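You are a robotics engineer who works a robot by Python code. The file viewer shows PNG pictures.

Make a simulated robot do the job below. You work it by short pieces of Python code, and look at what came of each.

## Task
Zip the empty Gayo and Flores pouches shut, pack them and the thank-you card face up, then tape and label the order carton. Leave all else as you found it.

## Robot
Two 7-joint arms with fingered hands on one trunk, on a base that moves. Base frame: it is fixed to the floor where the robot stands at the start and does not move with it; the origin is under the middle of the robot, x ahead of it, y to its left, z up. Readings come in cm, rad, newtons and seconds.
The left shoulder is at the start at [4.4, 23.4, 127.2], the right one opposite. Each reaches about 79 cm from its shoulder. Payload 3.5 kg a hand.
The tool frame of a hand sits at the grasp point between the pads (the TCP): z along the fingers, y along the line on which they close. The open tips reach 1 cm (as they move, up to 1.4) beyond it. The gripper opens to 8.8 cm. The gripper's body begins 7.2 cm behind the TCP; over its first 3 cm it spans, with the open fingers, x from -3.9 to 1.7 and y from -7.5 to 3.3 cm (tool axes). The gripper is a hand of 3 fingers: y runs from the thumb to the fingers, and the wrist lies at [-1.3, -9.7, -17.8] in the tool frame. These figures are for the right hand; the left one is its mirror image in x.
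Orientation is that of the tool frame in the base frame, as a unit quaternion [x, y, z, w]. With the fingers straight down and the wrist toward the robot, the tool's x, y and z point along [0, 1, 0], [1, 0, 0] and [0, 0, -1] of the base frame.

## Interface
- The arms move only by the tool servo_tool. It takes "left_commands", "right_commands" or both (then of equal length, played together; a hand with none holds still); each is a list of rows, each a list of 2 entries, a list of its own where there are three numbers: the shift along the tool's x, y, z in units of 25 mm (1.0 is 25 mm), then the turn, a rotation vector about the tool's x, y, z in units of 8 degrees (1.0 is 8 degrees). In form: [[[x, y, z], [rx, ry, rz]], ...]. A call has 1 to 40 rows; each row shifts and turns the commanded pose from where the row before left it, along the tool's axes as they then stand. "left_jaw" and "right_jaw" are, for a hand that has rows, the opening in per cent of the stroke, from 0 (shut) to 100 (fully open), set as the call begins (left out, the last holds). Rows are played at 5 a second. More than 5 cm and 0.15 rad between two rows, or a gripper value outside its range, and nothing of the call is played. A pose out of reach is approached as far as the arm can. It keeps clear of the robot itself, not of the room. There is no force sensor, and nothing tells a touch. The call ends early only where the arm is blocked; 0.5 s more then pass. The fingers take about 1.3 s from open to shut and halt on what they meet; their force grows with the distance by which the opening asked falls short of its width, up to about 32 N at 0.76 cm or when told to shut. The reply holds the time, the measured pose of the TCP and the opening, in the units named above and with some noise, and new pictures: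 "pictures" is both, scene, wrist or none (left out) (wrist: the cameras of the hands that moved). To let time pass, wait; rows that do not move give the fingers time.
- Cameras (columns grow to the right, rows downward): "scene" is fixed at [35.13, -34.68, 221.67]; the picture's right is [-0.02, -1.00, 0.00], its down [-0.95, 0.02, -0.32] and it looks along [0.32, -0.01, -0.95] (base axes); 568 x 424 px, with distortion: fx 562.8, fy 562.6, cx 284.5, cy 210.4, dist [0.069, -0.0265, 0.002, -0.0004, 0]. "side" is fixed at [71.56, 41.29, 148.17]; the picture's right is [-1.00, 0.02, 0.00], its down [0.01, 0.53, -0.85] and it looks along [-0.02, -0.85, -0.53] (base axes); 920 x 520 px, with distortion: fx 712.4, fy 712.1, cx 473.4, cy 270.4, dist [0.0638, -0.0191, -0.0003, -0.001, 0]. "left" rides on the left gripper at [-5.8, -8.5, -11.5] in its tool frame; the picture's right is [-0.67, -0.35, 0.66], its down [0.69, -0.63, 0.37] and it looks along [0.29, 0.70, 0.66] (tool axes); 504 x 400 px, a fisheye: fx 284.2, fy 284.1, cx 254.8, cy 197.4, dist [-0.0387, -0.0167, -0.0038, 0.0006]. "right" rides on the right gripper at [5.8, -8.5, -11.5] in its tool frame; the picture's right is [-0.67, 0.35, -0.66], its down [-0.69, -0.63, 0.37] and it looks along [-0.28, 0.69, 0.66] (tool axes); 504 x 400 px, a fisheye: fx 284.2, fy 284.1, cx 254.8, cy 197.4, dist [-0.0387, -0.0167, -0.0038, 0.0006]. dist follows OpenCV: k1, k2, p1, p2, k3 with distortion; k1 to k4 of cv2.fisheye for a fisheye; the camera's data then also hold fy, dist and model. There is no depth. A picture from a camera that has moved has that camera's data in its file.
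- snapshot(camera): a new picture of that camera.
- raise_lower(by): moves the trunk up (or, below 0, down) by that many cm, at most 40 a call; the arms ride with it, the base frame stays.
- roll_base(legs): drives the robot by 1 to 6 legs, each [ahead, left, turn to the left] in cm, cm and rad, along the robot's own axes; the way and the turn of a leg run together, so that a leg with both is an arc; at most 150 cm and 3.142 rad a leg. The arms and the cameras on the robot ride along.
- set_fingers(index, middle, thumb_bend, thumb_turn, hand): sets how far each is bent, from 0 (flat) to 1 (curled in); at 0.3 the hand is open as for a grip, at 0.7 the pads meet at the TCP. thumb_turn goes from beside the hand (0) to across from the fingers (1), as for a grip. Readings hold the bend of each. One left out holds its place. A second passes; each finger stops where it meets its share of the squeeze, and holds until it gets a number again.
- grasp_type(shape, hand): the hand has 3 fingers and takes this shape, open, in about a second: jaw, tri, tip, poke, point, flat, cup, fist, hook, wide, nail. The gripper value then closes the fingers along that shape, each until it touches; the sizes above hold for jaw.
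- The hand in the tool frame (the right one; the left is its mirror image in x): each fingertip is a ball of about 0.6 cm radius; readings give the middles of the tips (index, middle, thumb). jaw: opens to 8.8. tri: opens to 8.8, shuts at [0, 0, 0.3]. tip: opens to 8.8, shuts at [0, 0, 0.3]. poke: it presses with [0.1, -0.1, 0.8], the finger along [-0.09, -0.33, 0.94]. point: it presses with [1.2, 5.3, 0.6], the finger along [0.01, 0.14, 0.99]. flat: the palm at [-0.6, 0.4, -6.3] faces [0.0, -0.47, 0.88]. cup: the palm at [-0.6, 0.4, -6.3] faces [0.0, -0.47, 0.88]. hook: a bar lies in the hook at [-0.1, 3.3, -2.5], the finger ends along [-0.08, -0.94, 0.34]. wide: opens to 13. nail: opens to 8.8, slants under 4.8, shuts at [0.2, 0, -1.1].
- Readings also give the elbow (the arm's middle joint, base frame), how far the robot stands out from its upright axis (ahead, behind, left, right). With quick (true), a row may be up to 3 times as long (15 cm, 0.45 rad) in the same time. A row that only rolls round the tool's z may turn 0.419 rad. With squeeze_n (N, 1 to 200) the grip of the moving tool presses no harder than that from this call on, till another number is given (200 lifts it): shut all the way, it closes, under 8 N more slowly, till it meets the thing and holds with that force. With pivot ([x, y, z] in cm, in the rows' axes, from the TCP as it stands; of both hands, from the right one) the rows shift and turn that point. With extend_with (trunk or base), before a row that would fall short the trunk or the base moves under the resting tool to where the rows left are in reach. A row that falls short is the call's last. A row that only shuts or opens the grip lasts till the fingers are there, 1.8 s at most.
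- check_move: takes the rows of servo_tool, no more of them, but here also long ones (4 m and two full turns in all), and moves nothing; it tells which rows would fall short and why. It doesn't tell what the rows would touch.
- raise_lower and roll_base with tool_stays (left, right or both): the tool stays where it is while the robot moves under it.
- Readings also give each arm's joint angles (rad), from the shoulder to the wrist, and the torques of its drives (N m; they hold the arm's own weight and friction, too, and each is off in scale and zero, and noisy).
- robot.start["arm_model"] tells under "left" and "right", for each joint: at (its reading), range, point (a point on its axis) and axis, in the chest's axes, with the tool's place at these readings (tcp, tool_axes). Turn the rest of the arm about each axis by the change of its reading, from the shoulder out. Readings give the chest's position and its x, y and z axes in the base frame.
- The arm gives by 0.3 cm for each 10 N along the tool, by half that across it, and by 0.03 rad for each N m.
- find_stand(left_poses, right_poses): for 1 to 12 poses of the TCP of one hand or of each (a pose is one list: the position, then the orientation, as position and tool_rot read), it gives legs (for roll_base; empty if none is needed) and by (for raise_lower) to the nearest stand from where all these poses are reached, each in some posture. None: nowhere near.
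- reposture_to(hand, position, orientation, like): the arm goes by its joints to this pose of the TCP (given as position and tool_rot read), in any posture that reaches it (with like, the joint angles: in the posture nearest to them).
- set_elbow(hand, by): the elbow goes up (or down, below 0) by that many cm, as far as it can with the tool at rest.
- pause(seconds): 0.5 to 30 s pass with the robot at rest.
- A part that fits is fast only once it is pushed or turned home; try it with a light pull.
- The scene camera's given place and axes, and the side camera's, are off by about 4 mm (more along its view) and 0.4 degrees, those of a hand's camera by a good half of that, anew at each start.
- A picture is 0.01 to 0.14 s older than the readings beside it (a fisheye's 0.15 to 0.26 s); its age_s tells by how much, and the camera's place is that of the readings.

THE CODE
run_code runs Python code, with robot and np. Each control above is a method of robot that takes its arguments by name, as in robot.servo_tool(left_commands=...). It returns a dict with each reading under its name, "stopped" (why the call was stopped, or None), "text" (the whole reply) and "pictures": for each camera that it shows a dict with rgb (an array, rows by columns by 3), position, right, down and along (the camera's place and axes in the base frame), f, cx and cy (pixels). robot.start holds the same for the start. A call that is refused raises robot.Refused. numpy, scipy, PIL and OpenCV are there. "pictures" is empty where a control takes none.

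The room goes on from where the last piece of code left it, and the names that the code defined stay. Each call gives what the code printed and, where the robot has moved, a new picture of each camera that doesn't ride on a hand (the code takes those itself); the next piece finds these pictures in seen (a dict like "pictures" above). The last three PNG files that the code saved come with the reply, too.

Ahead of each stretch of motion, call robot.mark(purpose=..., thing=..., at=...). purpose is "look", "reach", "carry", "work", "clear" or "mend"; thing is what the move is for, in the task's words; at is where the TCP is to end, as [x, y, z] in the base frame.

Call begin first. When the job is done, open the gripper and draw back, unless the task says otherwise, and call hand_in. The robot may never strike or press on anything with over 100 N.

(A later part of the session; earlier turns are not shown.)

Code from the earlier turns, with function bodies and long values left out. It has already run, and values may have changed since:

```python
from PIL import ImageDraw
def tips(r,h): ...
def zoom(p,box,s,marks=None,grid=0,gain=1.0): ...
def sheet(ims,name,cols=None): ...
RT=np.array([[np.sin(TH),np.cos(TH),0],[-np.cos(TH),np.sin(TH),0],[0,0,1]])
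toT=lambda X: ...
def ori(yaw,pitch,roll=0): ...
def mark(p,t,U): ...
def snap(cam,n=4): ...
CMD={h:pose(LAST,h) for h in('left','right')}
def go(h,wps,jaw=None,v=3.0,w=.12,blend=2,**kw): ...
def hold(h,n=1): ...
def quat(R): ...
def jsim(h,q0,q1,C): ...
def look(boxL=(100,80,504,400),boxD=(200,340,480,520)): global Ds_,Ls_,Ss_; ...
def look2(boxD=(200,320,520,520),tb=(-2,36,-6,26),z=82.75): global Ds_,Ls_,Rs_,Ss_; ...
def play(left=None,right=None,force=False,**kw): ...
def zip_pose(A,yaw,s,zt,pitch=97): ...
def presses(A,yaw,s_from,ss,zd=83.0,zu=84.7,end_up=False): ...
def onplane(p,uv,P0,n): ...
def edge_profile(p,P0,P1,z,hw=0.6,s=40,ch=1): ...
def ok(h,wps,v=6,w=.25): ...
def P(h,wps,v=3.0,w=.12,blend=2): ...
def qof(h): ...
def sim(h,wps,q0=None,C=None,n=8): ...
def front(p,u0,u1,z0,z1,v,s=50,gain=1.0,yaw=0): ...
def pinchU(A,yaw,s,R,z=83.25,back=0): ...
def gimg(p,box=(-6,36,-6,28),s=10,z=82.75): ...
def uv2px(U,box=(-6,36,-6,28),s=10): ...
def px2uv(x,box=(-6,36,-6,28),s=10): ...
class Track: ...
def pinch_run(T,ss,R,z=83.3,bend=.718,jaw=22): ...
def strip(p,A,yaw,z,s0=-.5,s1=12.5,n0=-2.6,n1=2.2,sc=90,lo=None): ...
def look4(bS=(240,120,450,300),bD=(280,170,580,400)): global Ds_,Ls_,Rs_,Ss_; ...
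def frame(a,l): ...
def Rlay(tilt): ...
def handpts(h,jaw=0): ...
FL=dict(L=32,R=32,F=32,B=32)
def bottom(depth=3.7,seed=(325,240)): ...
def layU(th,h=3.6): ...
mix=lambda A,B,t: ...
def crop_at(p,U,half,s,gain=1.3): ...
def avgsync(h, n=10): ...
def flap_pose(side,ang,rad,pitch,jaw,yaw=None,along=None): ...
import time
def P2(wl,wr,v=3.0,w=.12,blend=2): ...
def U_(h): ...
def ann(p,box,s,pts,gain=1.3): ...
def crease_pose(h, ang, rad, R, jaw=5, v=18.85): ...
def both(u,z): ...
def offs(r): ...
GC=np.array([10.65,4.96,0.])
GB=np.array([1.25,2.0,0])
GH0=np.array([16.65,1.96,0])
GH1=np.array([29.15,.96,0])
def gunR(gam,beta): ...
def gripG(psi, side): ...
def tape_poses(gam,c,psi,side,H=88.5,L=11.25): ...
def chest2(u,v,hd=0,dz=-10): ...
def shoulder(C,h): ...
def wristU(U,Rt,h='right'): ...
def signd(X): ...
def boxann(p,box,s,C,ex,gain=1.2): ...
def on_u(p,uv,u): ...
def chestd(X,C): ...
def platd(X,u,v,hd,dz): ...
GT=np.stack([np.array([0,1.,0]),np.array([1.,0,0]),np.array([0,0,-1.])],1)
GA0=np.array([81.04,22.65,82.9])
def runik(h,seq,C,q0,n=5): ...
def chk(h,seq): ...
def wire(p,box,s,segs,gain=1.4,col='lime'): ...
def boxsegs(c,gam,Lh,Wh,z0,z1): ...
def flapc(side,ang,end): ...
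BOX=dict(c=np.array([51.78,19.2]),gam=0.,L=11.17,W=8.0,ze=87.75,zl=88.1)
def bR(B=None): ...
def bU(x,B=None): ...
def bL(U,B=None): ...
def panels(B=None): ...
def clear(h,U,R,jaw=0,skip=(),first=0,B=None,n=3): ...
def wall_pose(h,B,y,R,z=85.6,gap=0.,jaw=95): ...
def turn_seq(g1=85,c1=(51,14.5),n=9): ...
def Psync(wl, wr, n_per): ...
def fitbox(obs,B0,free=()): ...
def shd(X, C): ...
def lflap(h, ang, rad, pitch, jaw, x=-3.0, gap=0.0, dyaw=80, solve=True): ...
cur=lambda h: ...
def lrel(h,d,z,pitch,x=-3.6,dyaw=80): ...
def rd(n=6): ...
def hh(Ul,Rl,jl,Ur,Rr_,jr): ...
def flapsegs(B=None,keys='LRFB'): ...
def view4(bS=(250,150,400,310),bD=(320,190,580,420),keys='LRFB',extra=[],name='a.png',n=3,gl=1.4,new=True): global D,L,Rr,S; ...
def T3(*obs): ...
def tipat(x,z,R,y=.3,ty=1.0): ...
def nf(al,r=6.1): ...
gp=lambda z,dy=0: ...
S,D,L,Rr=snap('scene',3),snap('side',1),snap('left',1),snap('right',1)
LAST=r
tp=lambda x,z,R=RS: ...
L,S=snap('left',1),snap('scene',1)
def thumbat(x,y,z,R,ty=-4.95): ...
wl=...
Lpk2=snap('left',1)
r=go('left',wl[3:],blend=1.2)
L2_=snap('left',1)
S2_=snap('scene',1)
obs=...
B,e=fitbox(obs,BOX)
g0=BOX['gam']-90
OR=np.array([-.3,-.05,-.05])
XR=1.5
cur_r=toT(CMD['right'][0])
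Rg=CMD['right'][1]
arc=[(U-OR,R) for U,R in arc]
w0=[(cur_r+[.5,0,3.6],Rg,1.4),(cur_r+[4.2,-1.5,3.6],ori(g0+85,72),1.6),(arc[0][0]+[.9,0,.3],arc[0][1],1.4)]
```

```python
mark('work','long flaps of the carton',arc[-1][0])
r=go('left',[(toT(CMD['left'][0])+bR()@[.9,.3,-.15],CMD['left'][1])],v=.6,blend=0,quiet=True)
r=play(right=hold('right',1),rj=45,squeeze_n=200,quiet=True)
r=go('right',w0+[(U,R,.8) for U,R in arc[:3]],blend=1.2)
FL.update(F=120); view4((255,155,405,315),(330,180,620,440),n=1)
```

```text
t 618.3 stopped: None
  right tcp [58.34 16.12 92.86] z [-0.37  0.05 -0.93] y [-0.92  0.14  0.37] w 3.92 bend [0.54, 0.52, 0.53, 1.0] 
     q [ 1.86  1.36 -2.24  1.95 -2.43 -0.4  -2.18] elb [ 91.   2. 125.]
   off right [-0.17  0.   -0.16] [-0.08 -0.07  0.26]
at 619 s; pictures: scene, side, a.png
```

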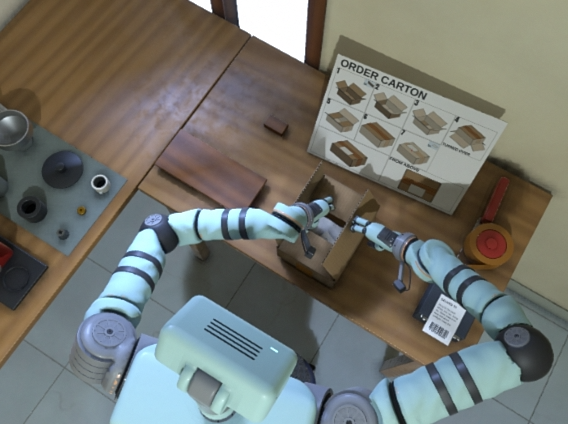

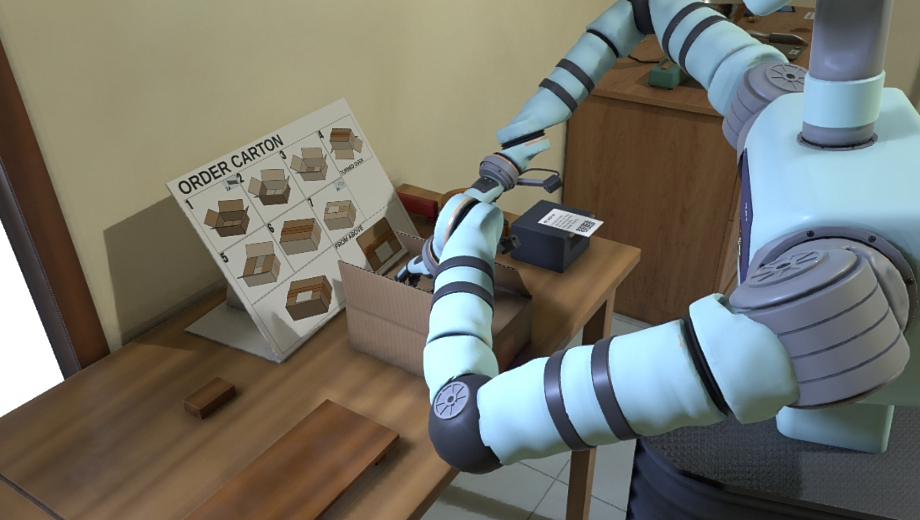

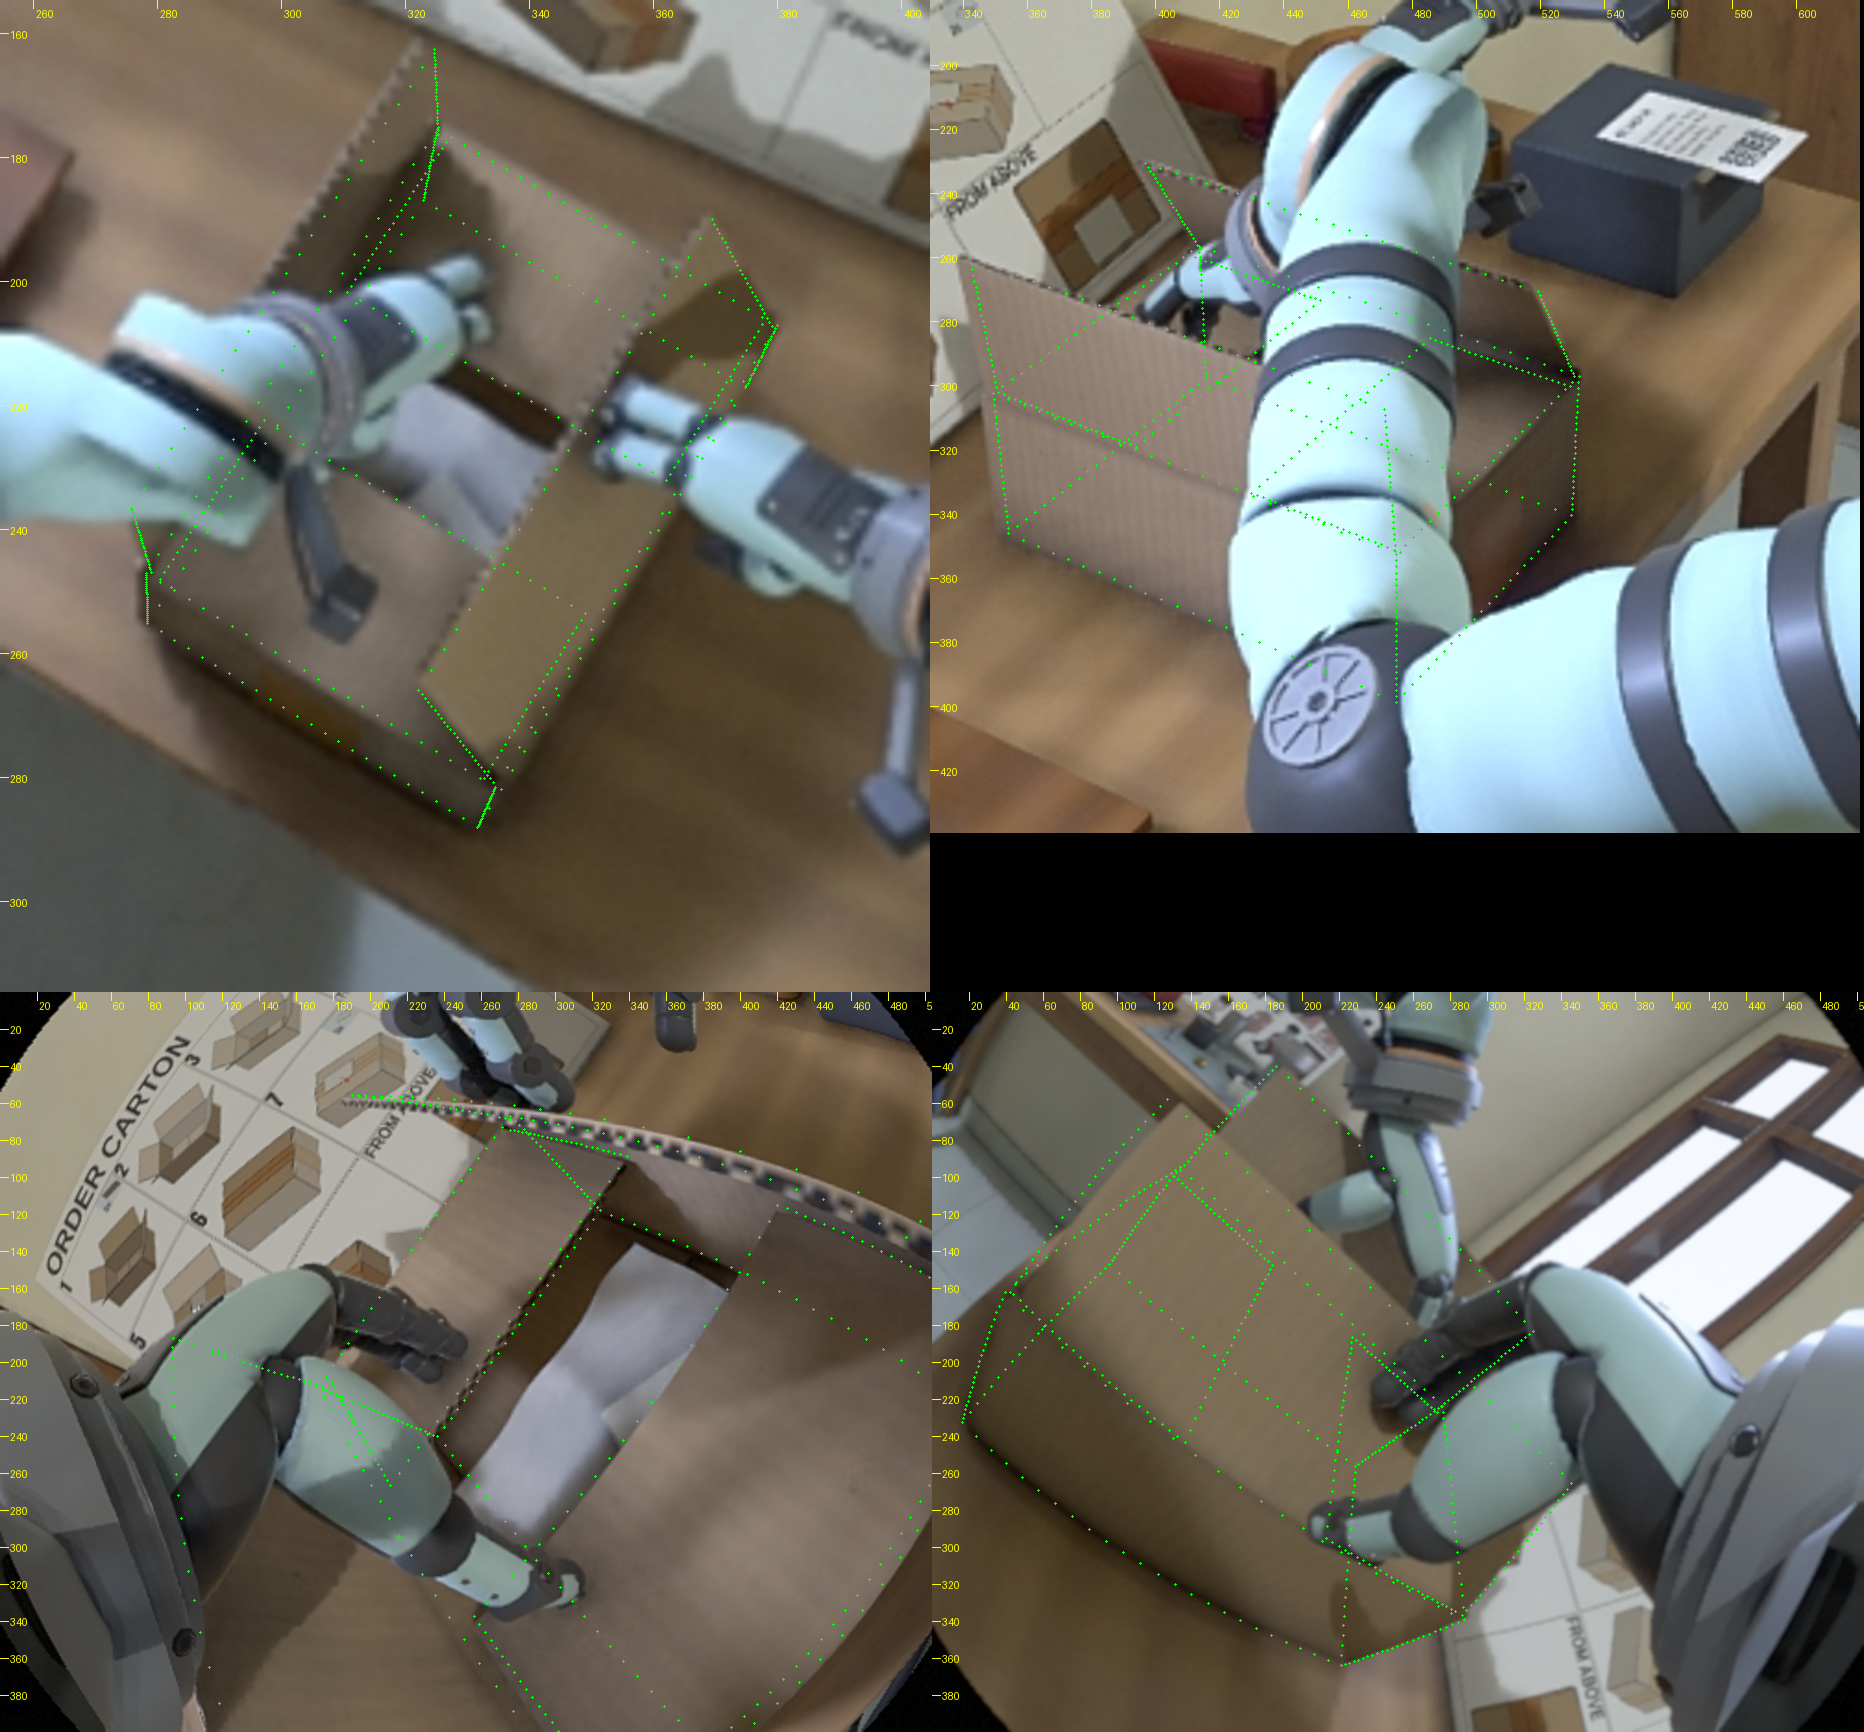

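```python
ims=[]
for i in range(6):
    t0=time.time(); r=robot.pause(seconds=2.0); LAST=r
    Li=snap('left',1); ims.append(zoom(Li,(230,90,430,320),2.9,None,0,2.0))
    print(r['time_s'],round(time.time()-t0,1))
sheet(ims,'c.png',3)
```

```text
623.2 33.7
625.4 21.4
627.6 19.3
629.8 20.4
632.0 16.5
634.1 15.1
at 634 s; pictures: scene, side, c.png
```

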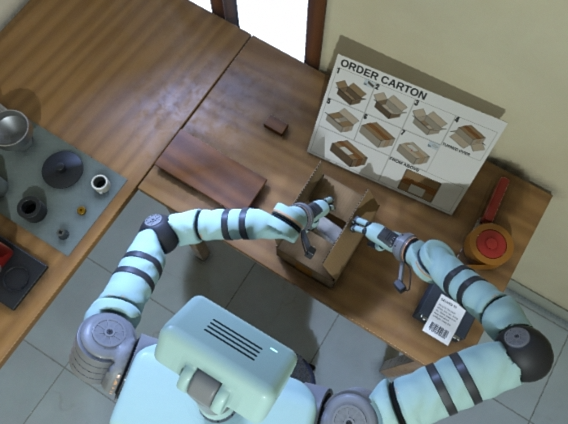

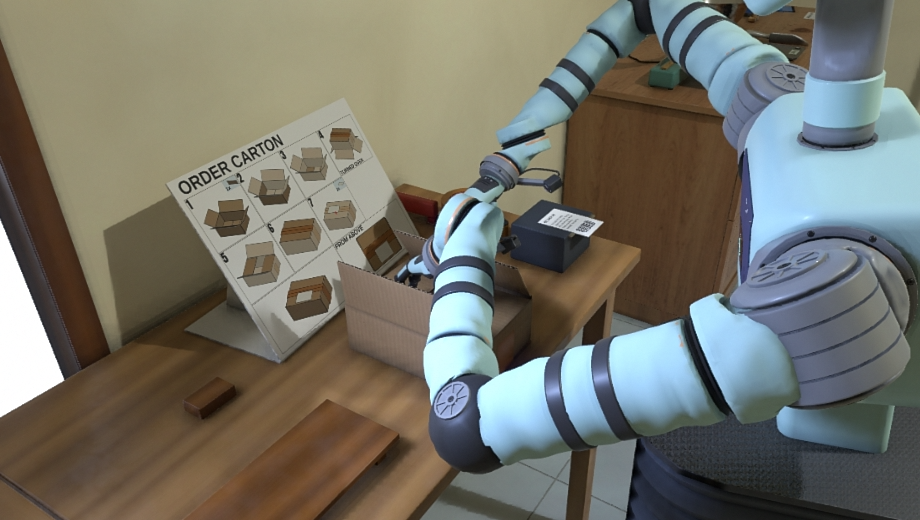

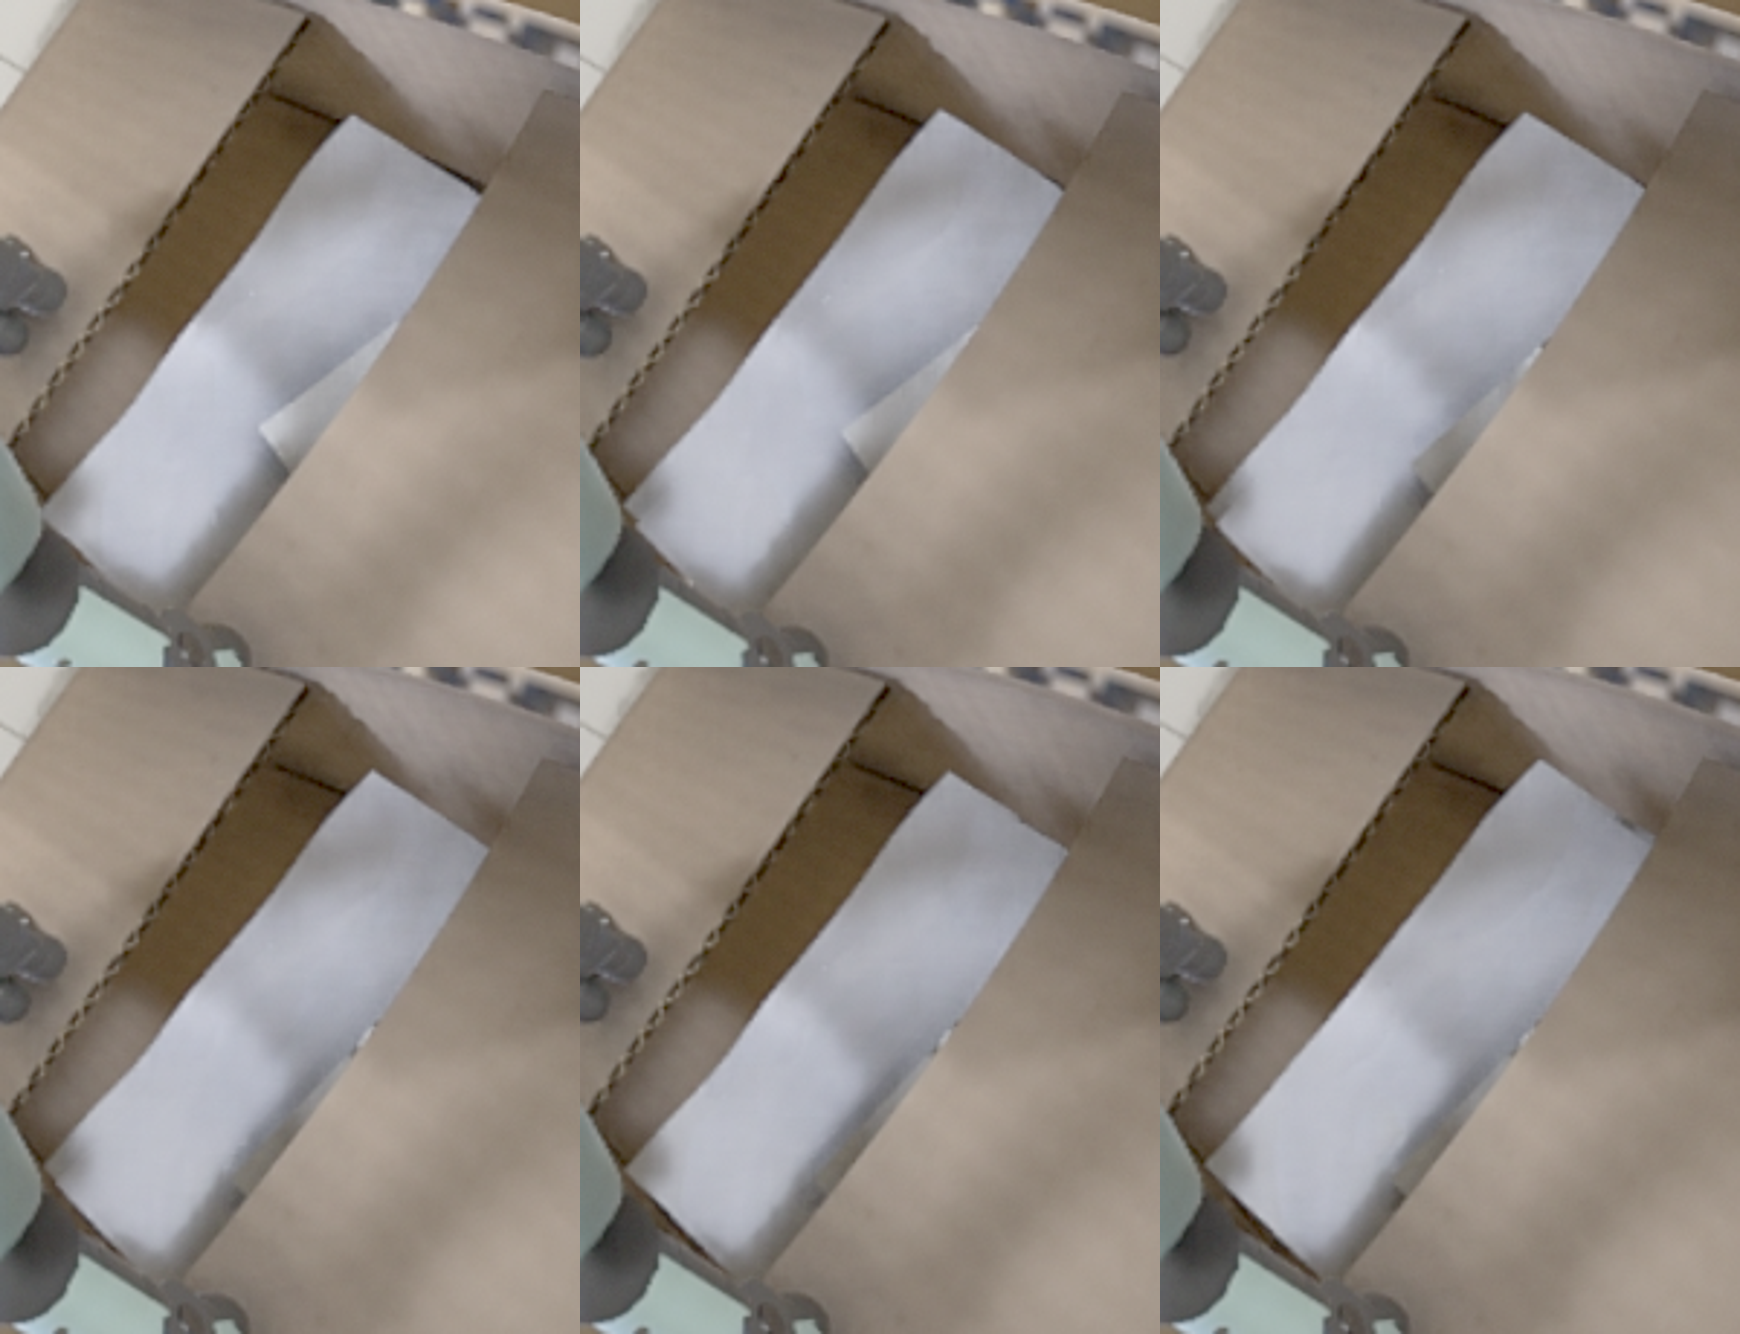

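```python
import inspect
view4((255,155,405,315),(330,180,620,440),name='a.png')
from PIL import Image
Image.fromarray(S['rgb']).resize((1136,848),Image.LANCZOS).save('b.png')
Image.fromarray(D['rgb']).resize((1380,780),Image.LANCZOS).save('c.png')
print(GC,GB,GH0,GH1,GT,GA0)
```

```text
[10.65  4.96  0.  ] [1.25 2.   0.  ] [16.65  1.96  0.  ] [29.15  0.96  0.  ] [[ 0.  1.  0.]
 [ 1.  0.  0.]
 [ 0.  0. -1.]] [81.04 22.65 82.9 ]
at 638 s; pictures: a.png, b.png, c.png
```

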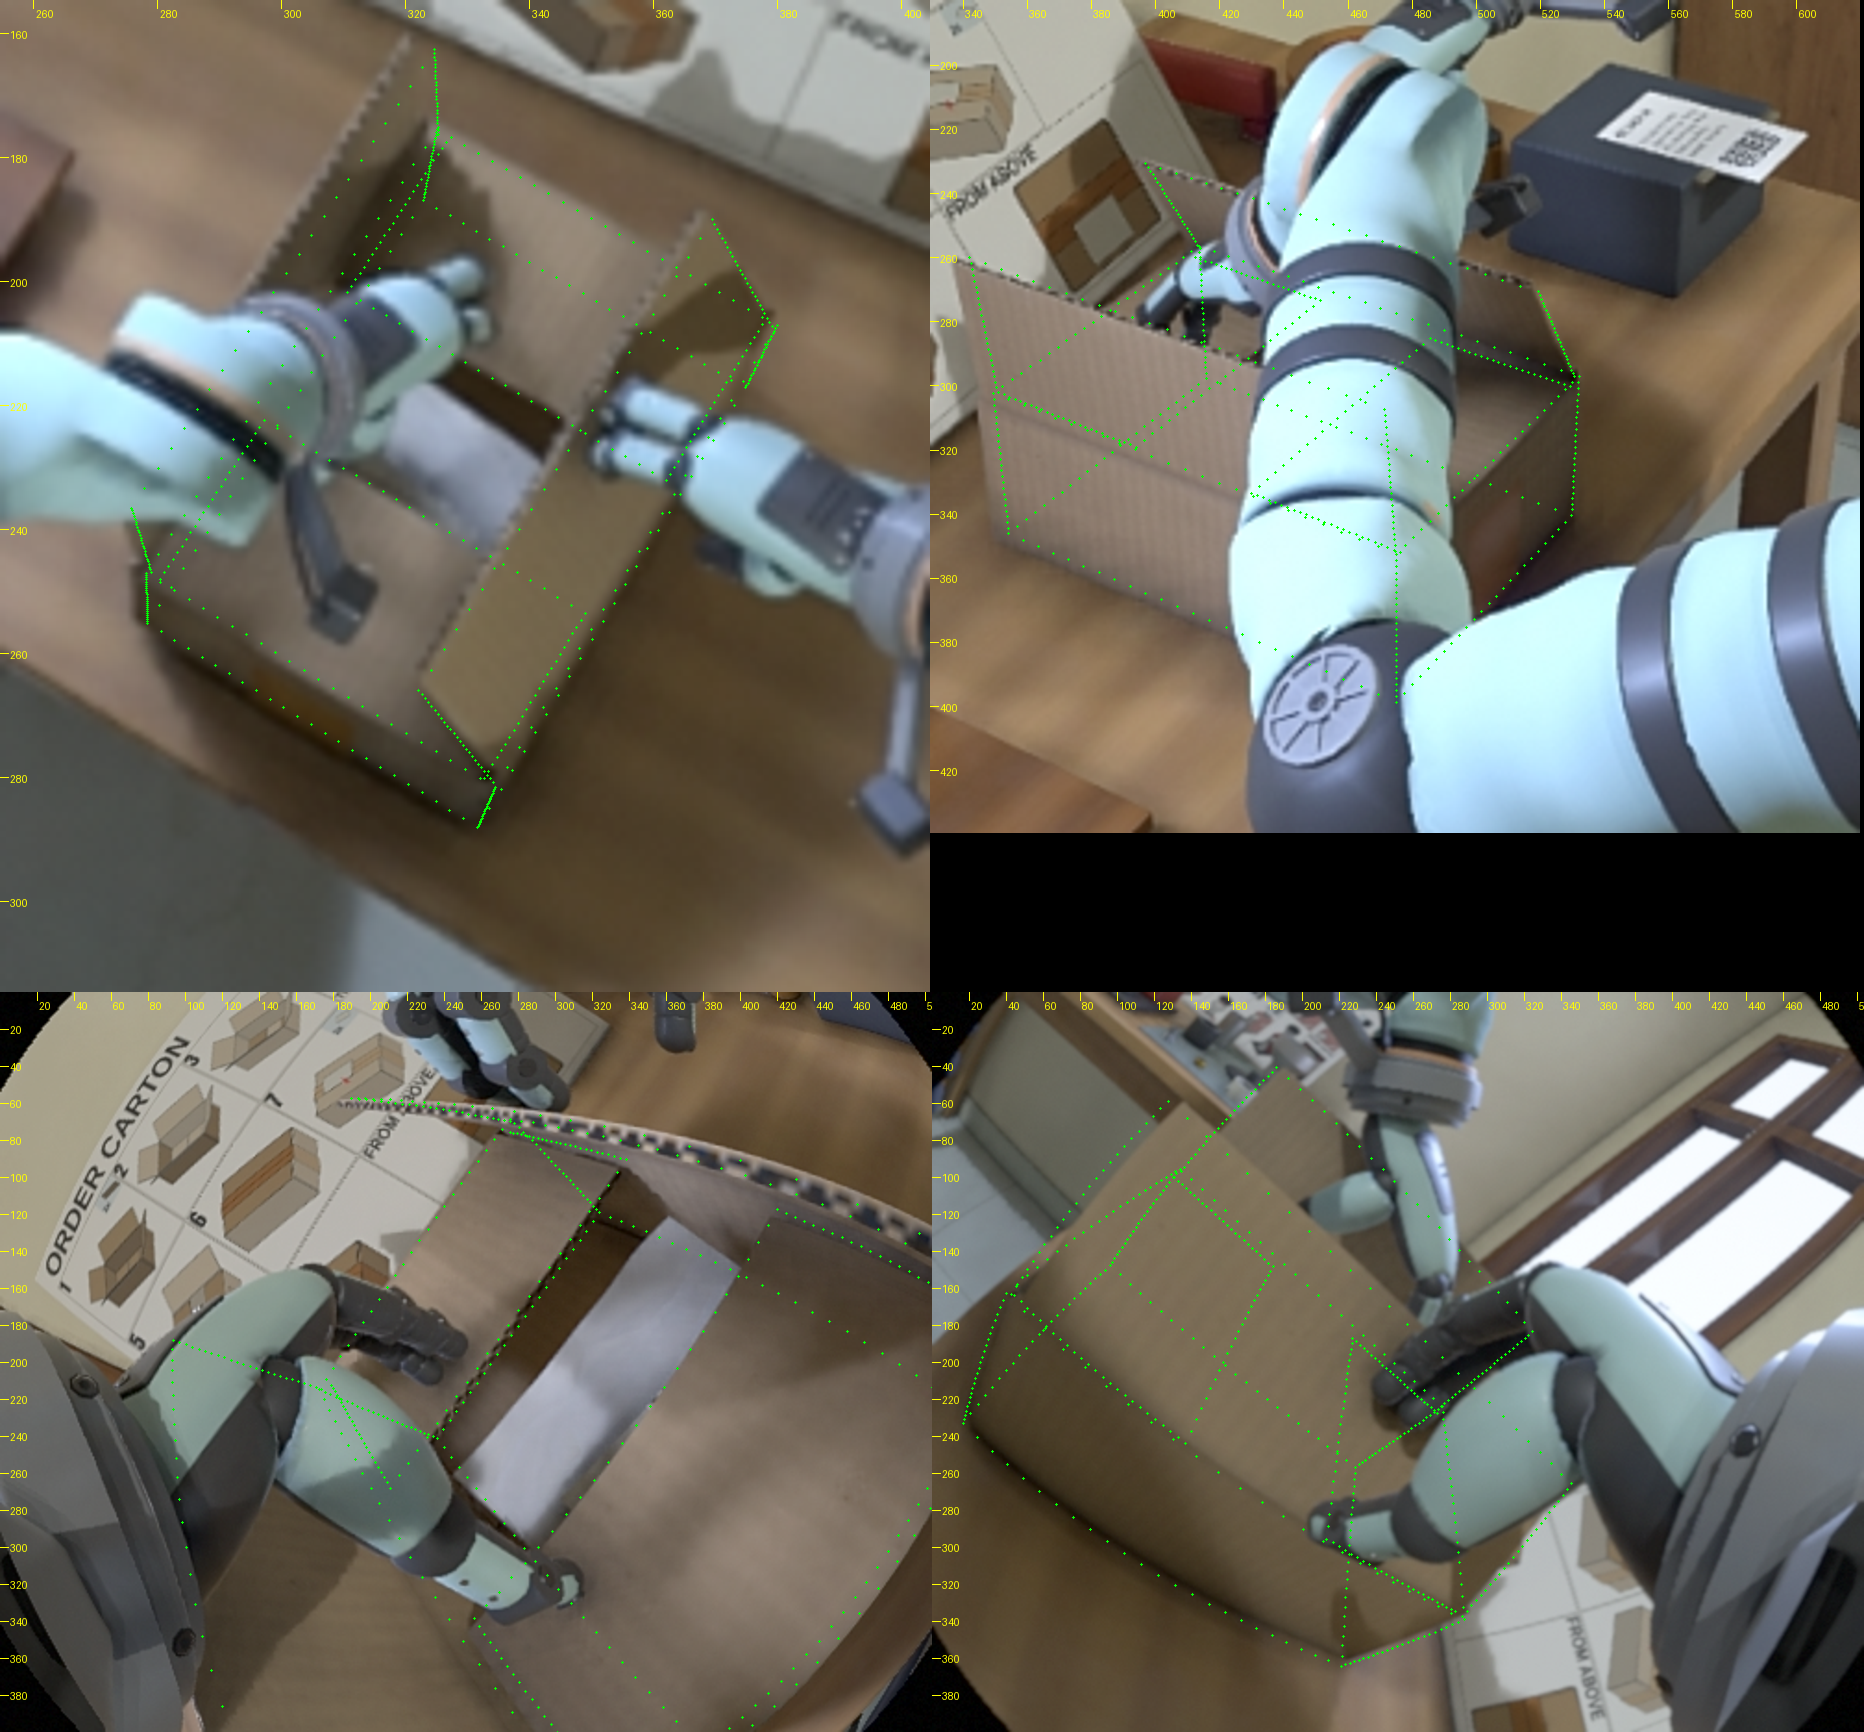

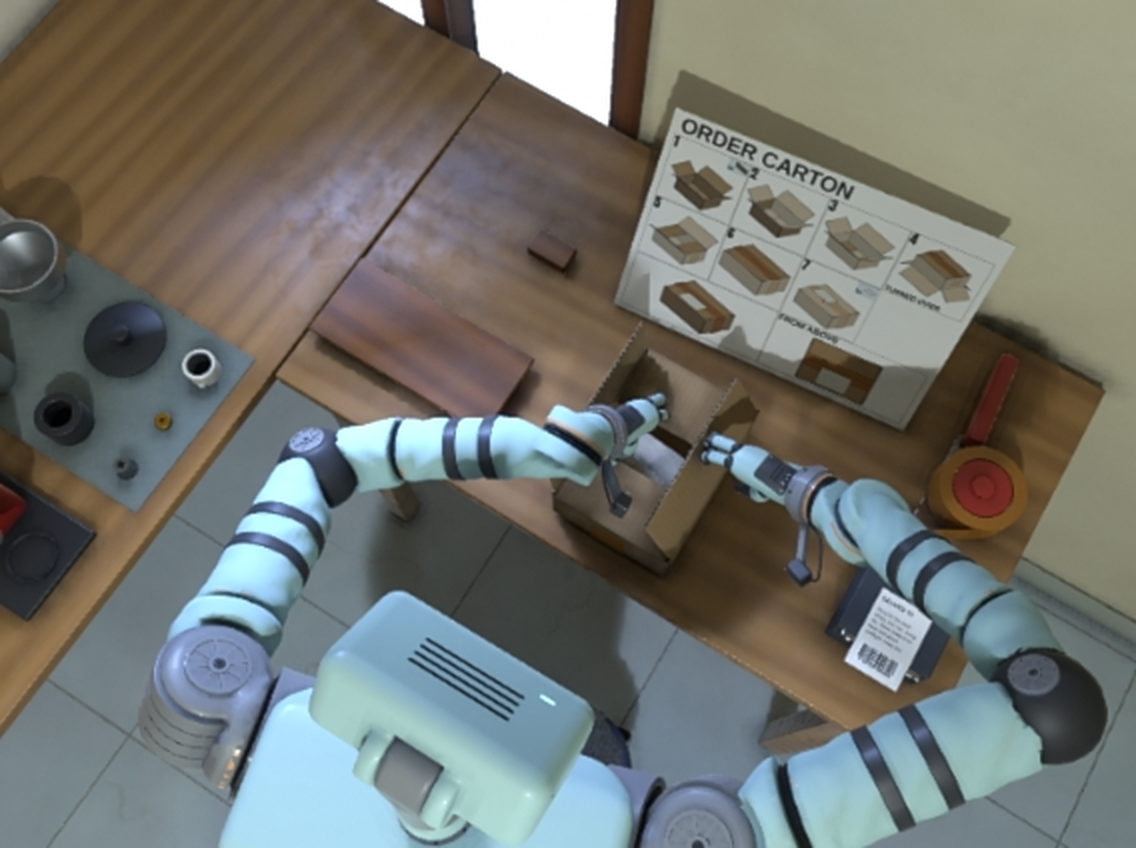

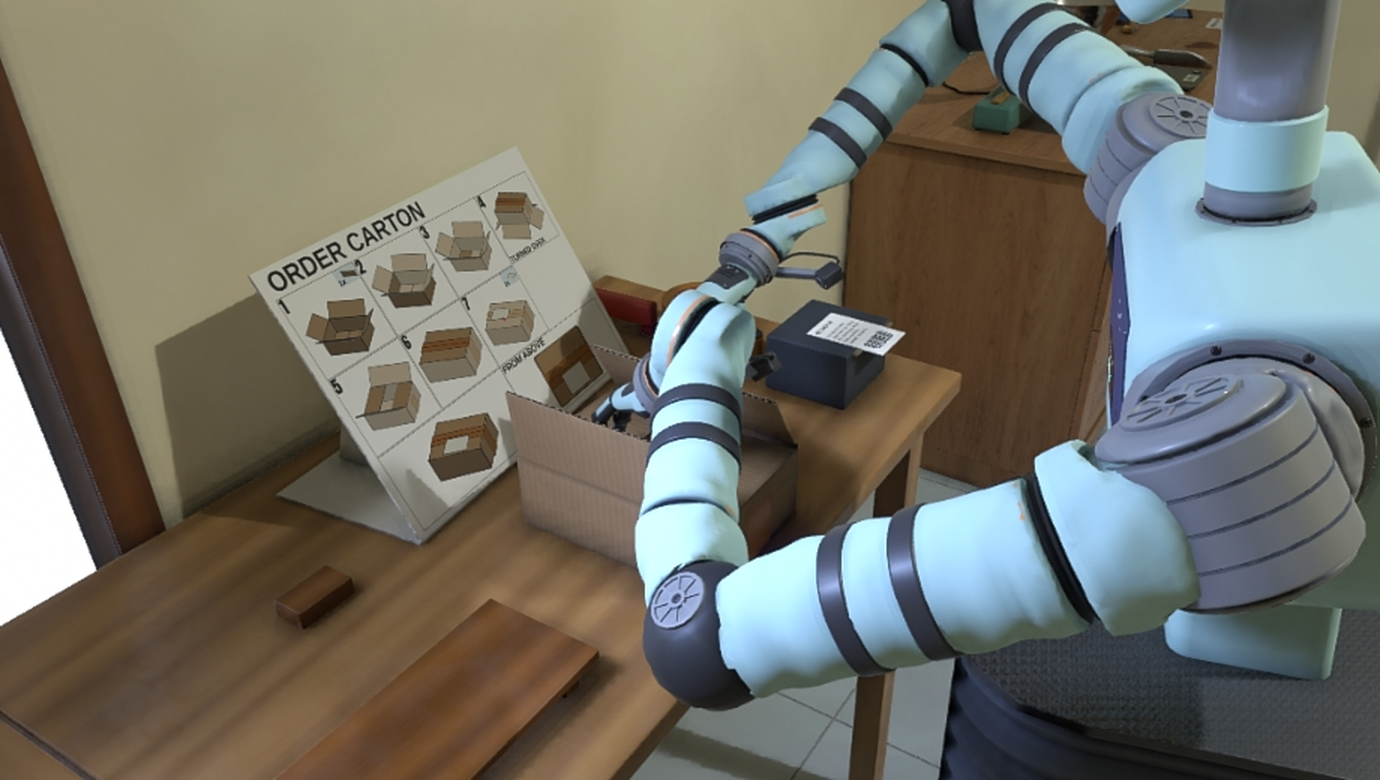

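```python
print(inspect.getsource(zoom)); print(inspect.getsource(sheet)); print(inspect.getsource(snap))
sheet([zoom(S,(305,205,355,255),18,None,0,1.5) if False else zoom(S,(305,205,355,255),18),zoom(L,(220,90,420,310),4.1)],'a.png',2)
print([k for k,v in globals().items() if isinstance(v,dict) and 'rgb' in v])
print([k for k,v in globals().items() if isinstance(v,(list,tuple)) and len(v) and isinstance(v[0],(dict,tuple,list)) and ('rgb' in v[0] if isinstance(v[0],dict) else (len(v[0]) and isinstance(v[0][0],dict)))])
import os; print(sorted(os.listdir('.')))
```

```text
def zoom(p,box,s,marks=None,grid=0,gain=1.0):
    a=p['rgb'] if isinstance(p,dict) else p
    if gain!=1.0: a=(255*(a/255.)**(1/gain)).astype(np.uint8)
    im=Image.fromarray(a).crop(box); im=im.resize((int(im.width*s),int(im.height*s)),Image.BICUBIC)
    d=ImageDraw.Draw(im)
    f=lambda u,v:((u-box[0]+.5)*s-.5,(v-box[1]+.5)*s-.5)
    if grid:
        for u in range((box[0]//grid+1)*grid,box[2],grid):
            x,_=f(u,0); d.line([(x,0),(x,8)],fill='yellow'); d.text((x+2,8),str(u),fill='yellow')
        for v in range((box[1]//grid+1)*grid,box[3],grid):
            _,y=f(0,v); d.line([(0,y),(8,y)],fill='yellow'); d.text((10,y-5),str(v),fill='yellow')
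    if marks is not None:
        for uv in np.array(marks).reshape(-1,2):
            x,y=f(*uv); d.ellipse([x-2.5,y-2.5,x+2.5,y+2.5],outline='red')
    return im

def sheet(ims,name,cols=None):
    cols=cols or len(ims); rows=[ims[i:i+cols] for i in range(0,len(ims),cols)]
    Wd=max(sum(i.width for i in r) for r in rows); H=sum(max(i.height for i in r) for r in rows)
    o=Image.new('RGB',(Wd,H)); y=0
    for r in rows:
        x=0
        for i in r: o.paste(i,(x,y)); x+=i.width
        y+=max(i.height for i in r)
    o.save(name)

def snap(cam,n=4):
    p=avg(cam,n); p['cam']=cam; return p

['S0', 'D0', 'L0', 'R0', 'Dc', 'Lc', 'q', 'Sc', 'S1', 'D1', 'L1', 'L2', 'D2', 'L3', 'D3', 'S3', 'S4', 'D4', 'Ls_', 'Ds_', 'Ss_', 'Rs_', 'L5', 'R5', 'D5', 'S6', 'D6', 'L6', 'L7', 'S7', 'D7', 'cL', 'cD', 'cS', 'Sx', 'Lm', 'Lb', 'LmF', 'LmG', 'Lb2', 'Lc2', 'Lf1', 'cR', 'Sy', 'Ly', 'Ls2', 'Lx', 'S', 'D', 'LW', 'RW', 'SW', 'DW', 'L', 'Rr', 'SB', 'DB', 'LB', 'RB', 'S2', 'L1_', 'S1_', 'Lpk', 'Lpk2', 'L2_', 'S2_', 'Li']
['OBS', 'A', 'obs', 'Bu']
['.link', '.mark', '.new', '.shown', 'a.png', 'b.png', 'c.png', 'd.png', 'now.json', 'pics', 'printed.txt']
at 638 s; pictures: a.png
```

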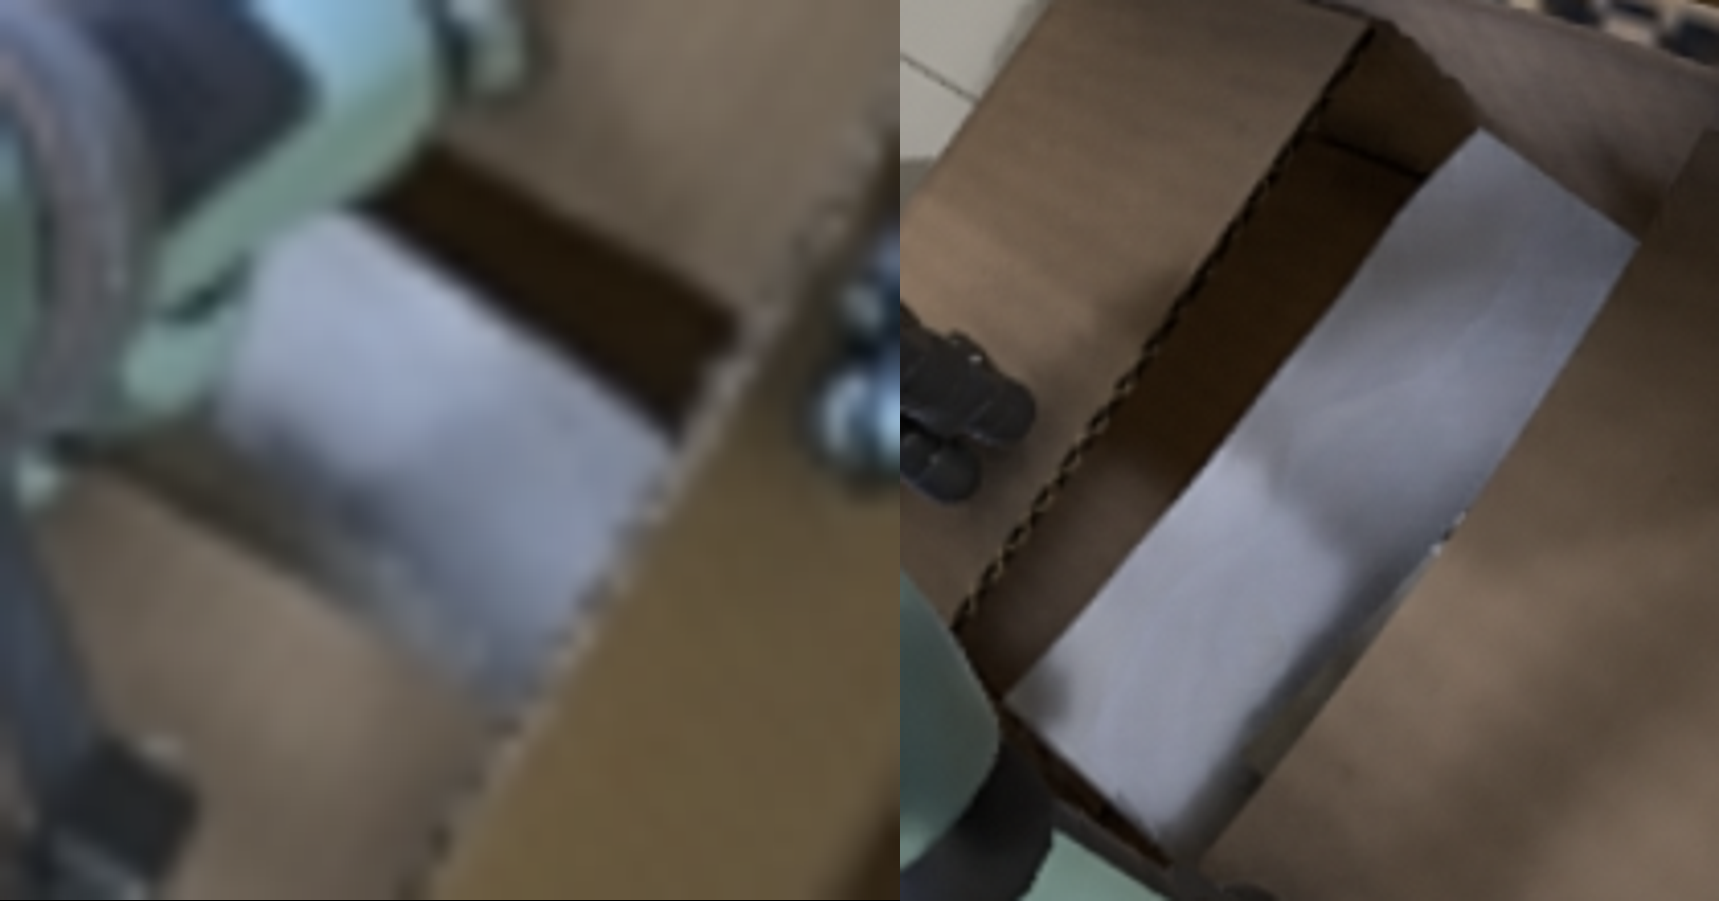

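```python
ims=[]
for k in ['LB','RB','Lpk','Lpk2','L1_','L2_','Li']:
    p=globals()[k]; im=zoom(p,(100,40,504,400),1.5,gain=1.3); ImageDraw.Draw(im).text((5,5),k+' '+str(p.get('time','')),fill='yellow'); ims.append(im)
for k in ['SB','S1_','S2_']:
    p=globals()[k]; im=zoom(p,(255,155,405,315),3.4,gain=1.3); ImageDraw.Draw(im).text((5,5),k,fill='yellow'); ims.append(im)
sheet(ims,'a.png',3)
```

```text
at 638 s; pictures: none, as the robot has not moved
```

```python
sheet(ims,'d.png',3)
```

```text
at 638 s; pictures: none, as the robot has not moved
```

View d.png

```text
The path d.png is not an absolute path, it should start with `/`. Maybe you meant /d.png?
```

```python
print(os.getcwd(),Image.open('d.png').size,os.path.getsize('d.png'))
sheet([i.resize((int(i.width*.9),int(i.height*.9))) for i in ims[:9]],'b.png',3)
```

```text
/workdir/runs/start0 (1818, 2168) 3017286
at 638 s; pictures: b.png
```

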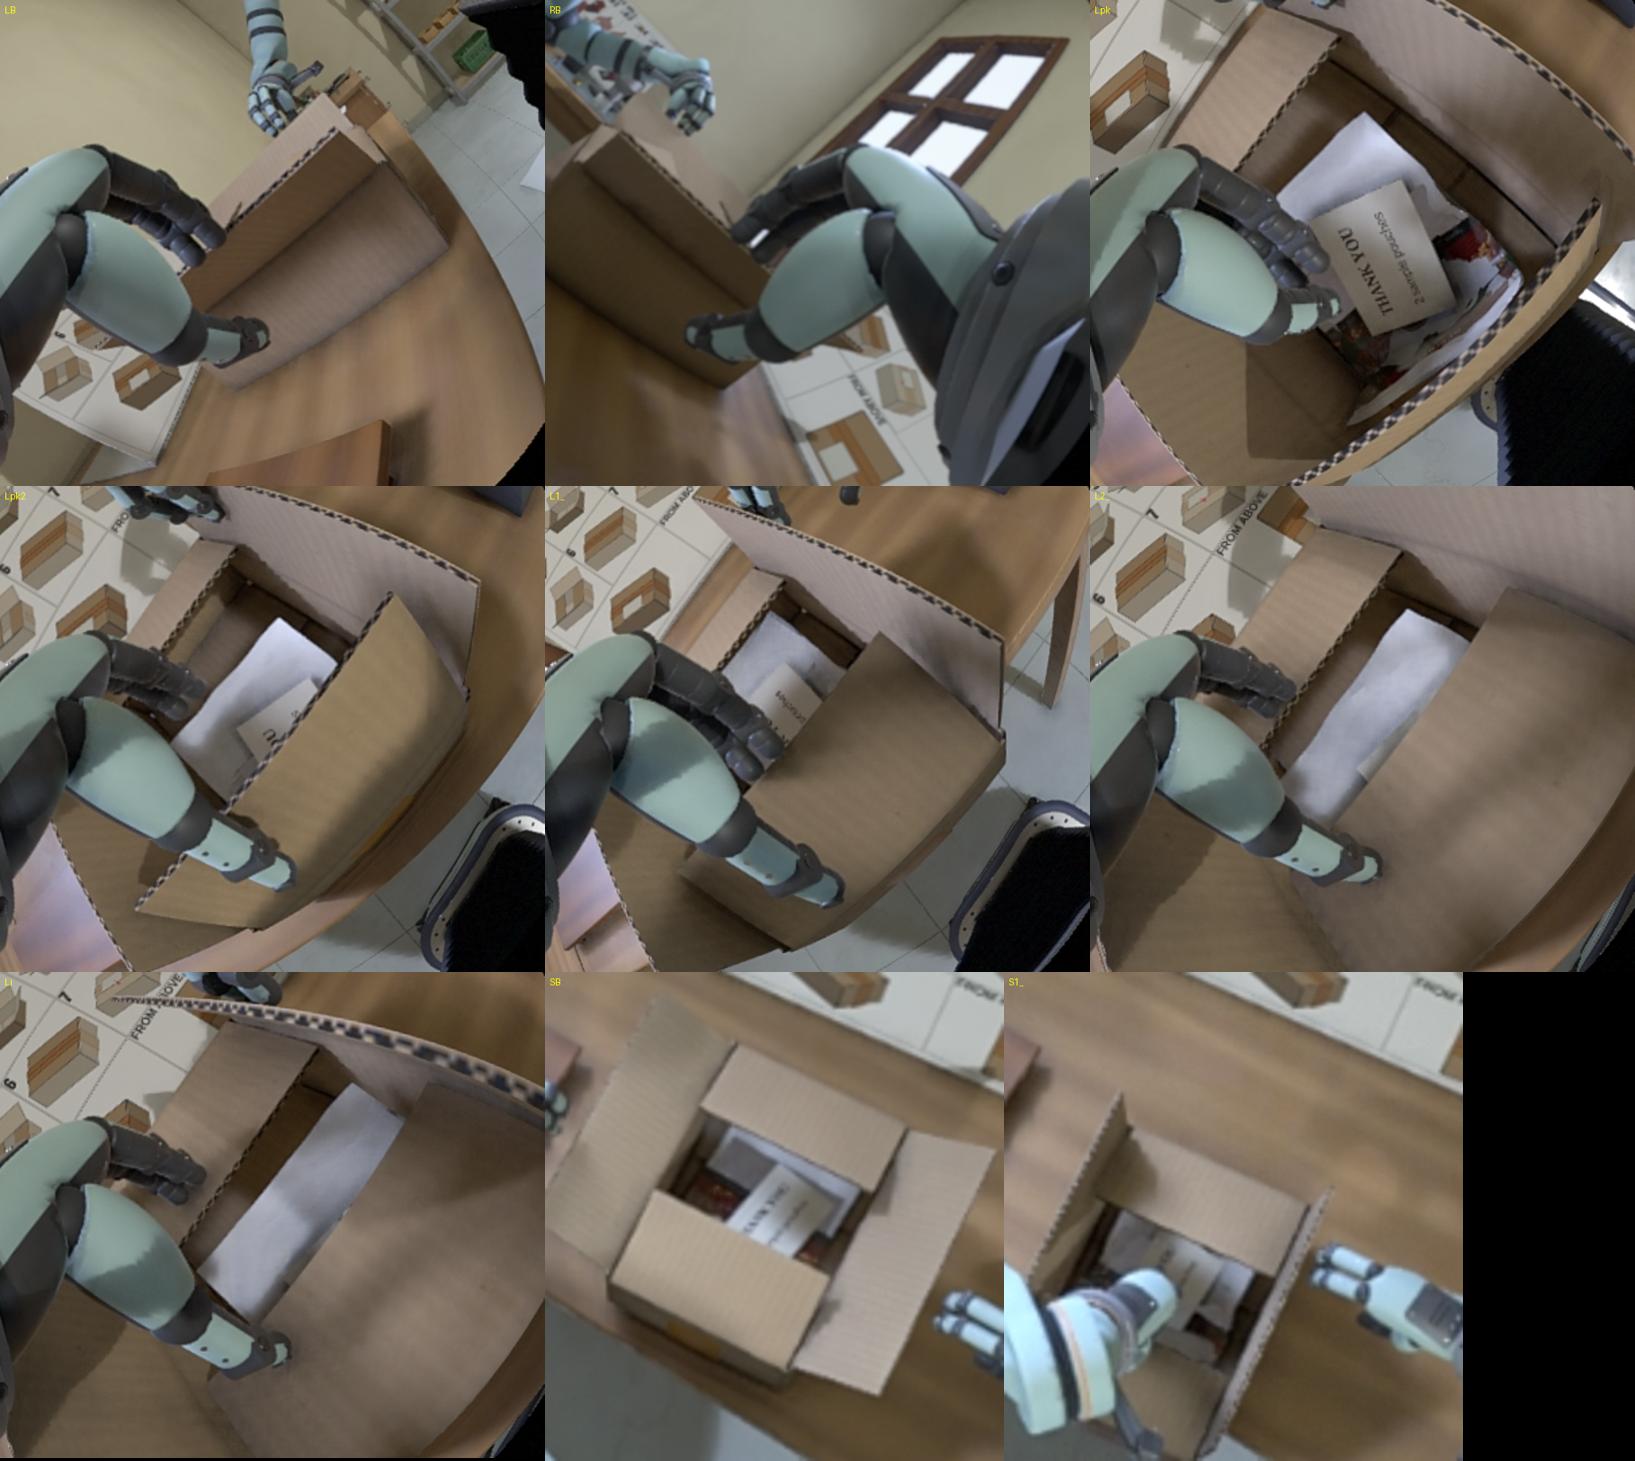

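```python
def yp(R):
    Rt=RT.T@R; z=Rt[:,2]; y=Rt[:,1]; x=Rt[:,0]
    yaw=np.degrees(np.arctan2(-x[1],-x[0])); pit=np.degrees(np.arctan2(-z[2],y[2])); return round(yaw,1),round(pit,1)
for a in arc: print(np.round(bL(a[0]),2),yp(a[1]), np.round(bL(a[0]+RT.T@a[1]@[-.2,2.56,.3]),2))
print('cmd',[ (h,np.round(bL(toT(CMD[h][0])),2),yp(CMD[h][1])) for h in('left','right')])
flatR=lflap('right',180,5.6,78,45,x=1.5); print(np.round(bL(flatR[0]),2))
FL0=dict(FL)
larc=[lflap('left',a,r,p,45,x=-5.) for a,r,p in((84,6.3,52),(100,6.2,58),(120,6.1,66),(140,6,72),(160,6,78),(180,6,82))]
for a in larc: print(np.round(bL(a[0]),2),yp(a[1]),hh(a[0],a[1],45,flatR[0],flatR[1],45))
```

```text
[  1.02 -12.69  93.36] (np.float64(81.4), np.float64(64.0)) [  1.55 -10.31  94.21]
[  1.01 -10.38  93.55] (np.float64(81.4), np.float64(66.0)) [ 1.55 -7.97 94.31]
[ 1.01 -8.4  93.02] (np.float64(81.4), np.float64(68.0)) [ 1.55 -5.97 93.7 ]
[ 1.01 -6.79 91.88] (np.float64(81.4), np.float64(70.0)) [ 1.55 -4.34 92.48]
[ 1.   -5.74 90.31] (np.float64(81.4), np.float64(72.0)) [ 1.55 -3.26 90.81]
cmd [('left', array([-0.2 ,  3.72, 88.64]), (np.float64(-13.7), np.float64(89.0))), ('right', array([ 1.01, -8.4 , 93.02]), (np.float64(81.4), np.float64(68.0)))]
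[ 0.86 -4.74 89.73]
[-5.58 11.56 92.93] (np.float64(-80.6), np.float64(52.0)) (10.5, 1, 4)
[-5.6   9.94 93.26] (np.float64(-80.6), np.float64(58.0)) (8.9, 1, 4)
[-5.62  7.97 93.07] (np.float64(-80.6), np.float64(66.0)) (7.0, 6, 4)
[-5.64  6.27 92.13] (np.float64(-80.6), np.float64(72.0)) (5.3, 6, 4)
[-5.64  4.99 90.7 ] (np.float64(-80.6), np.float64(78.0)) (3.9, 7, 4)
[-5.64  4.35 89.55] (np.float64(-80.6), np.float64(82.0)) (3.4, 7, 4)
at 638 s; pictures: none, as the robot has not moved
```

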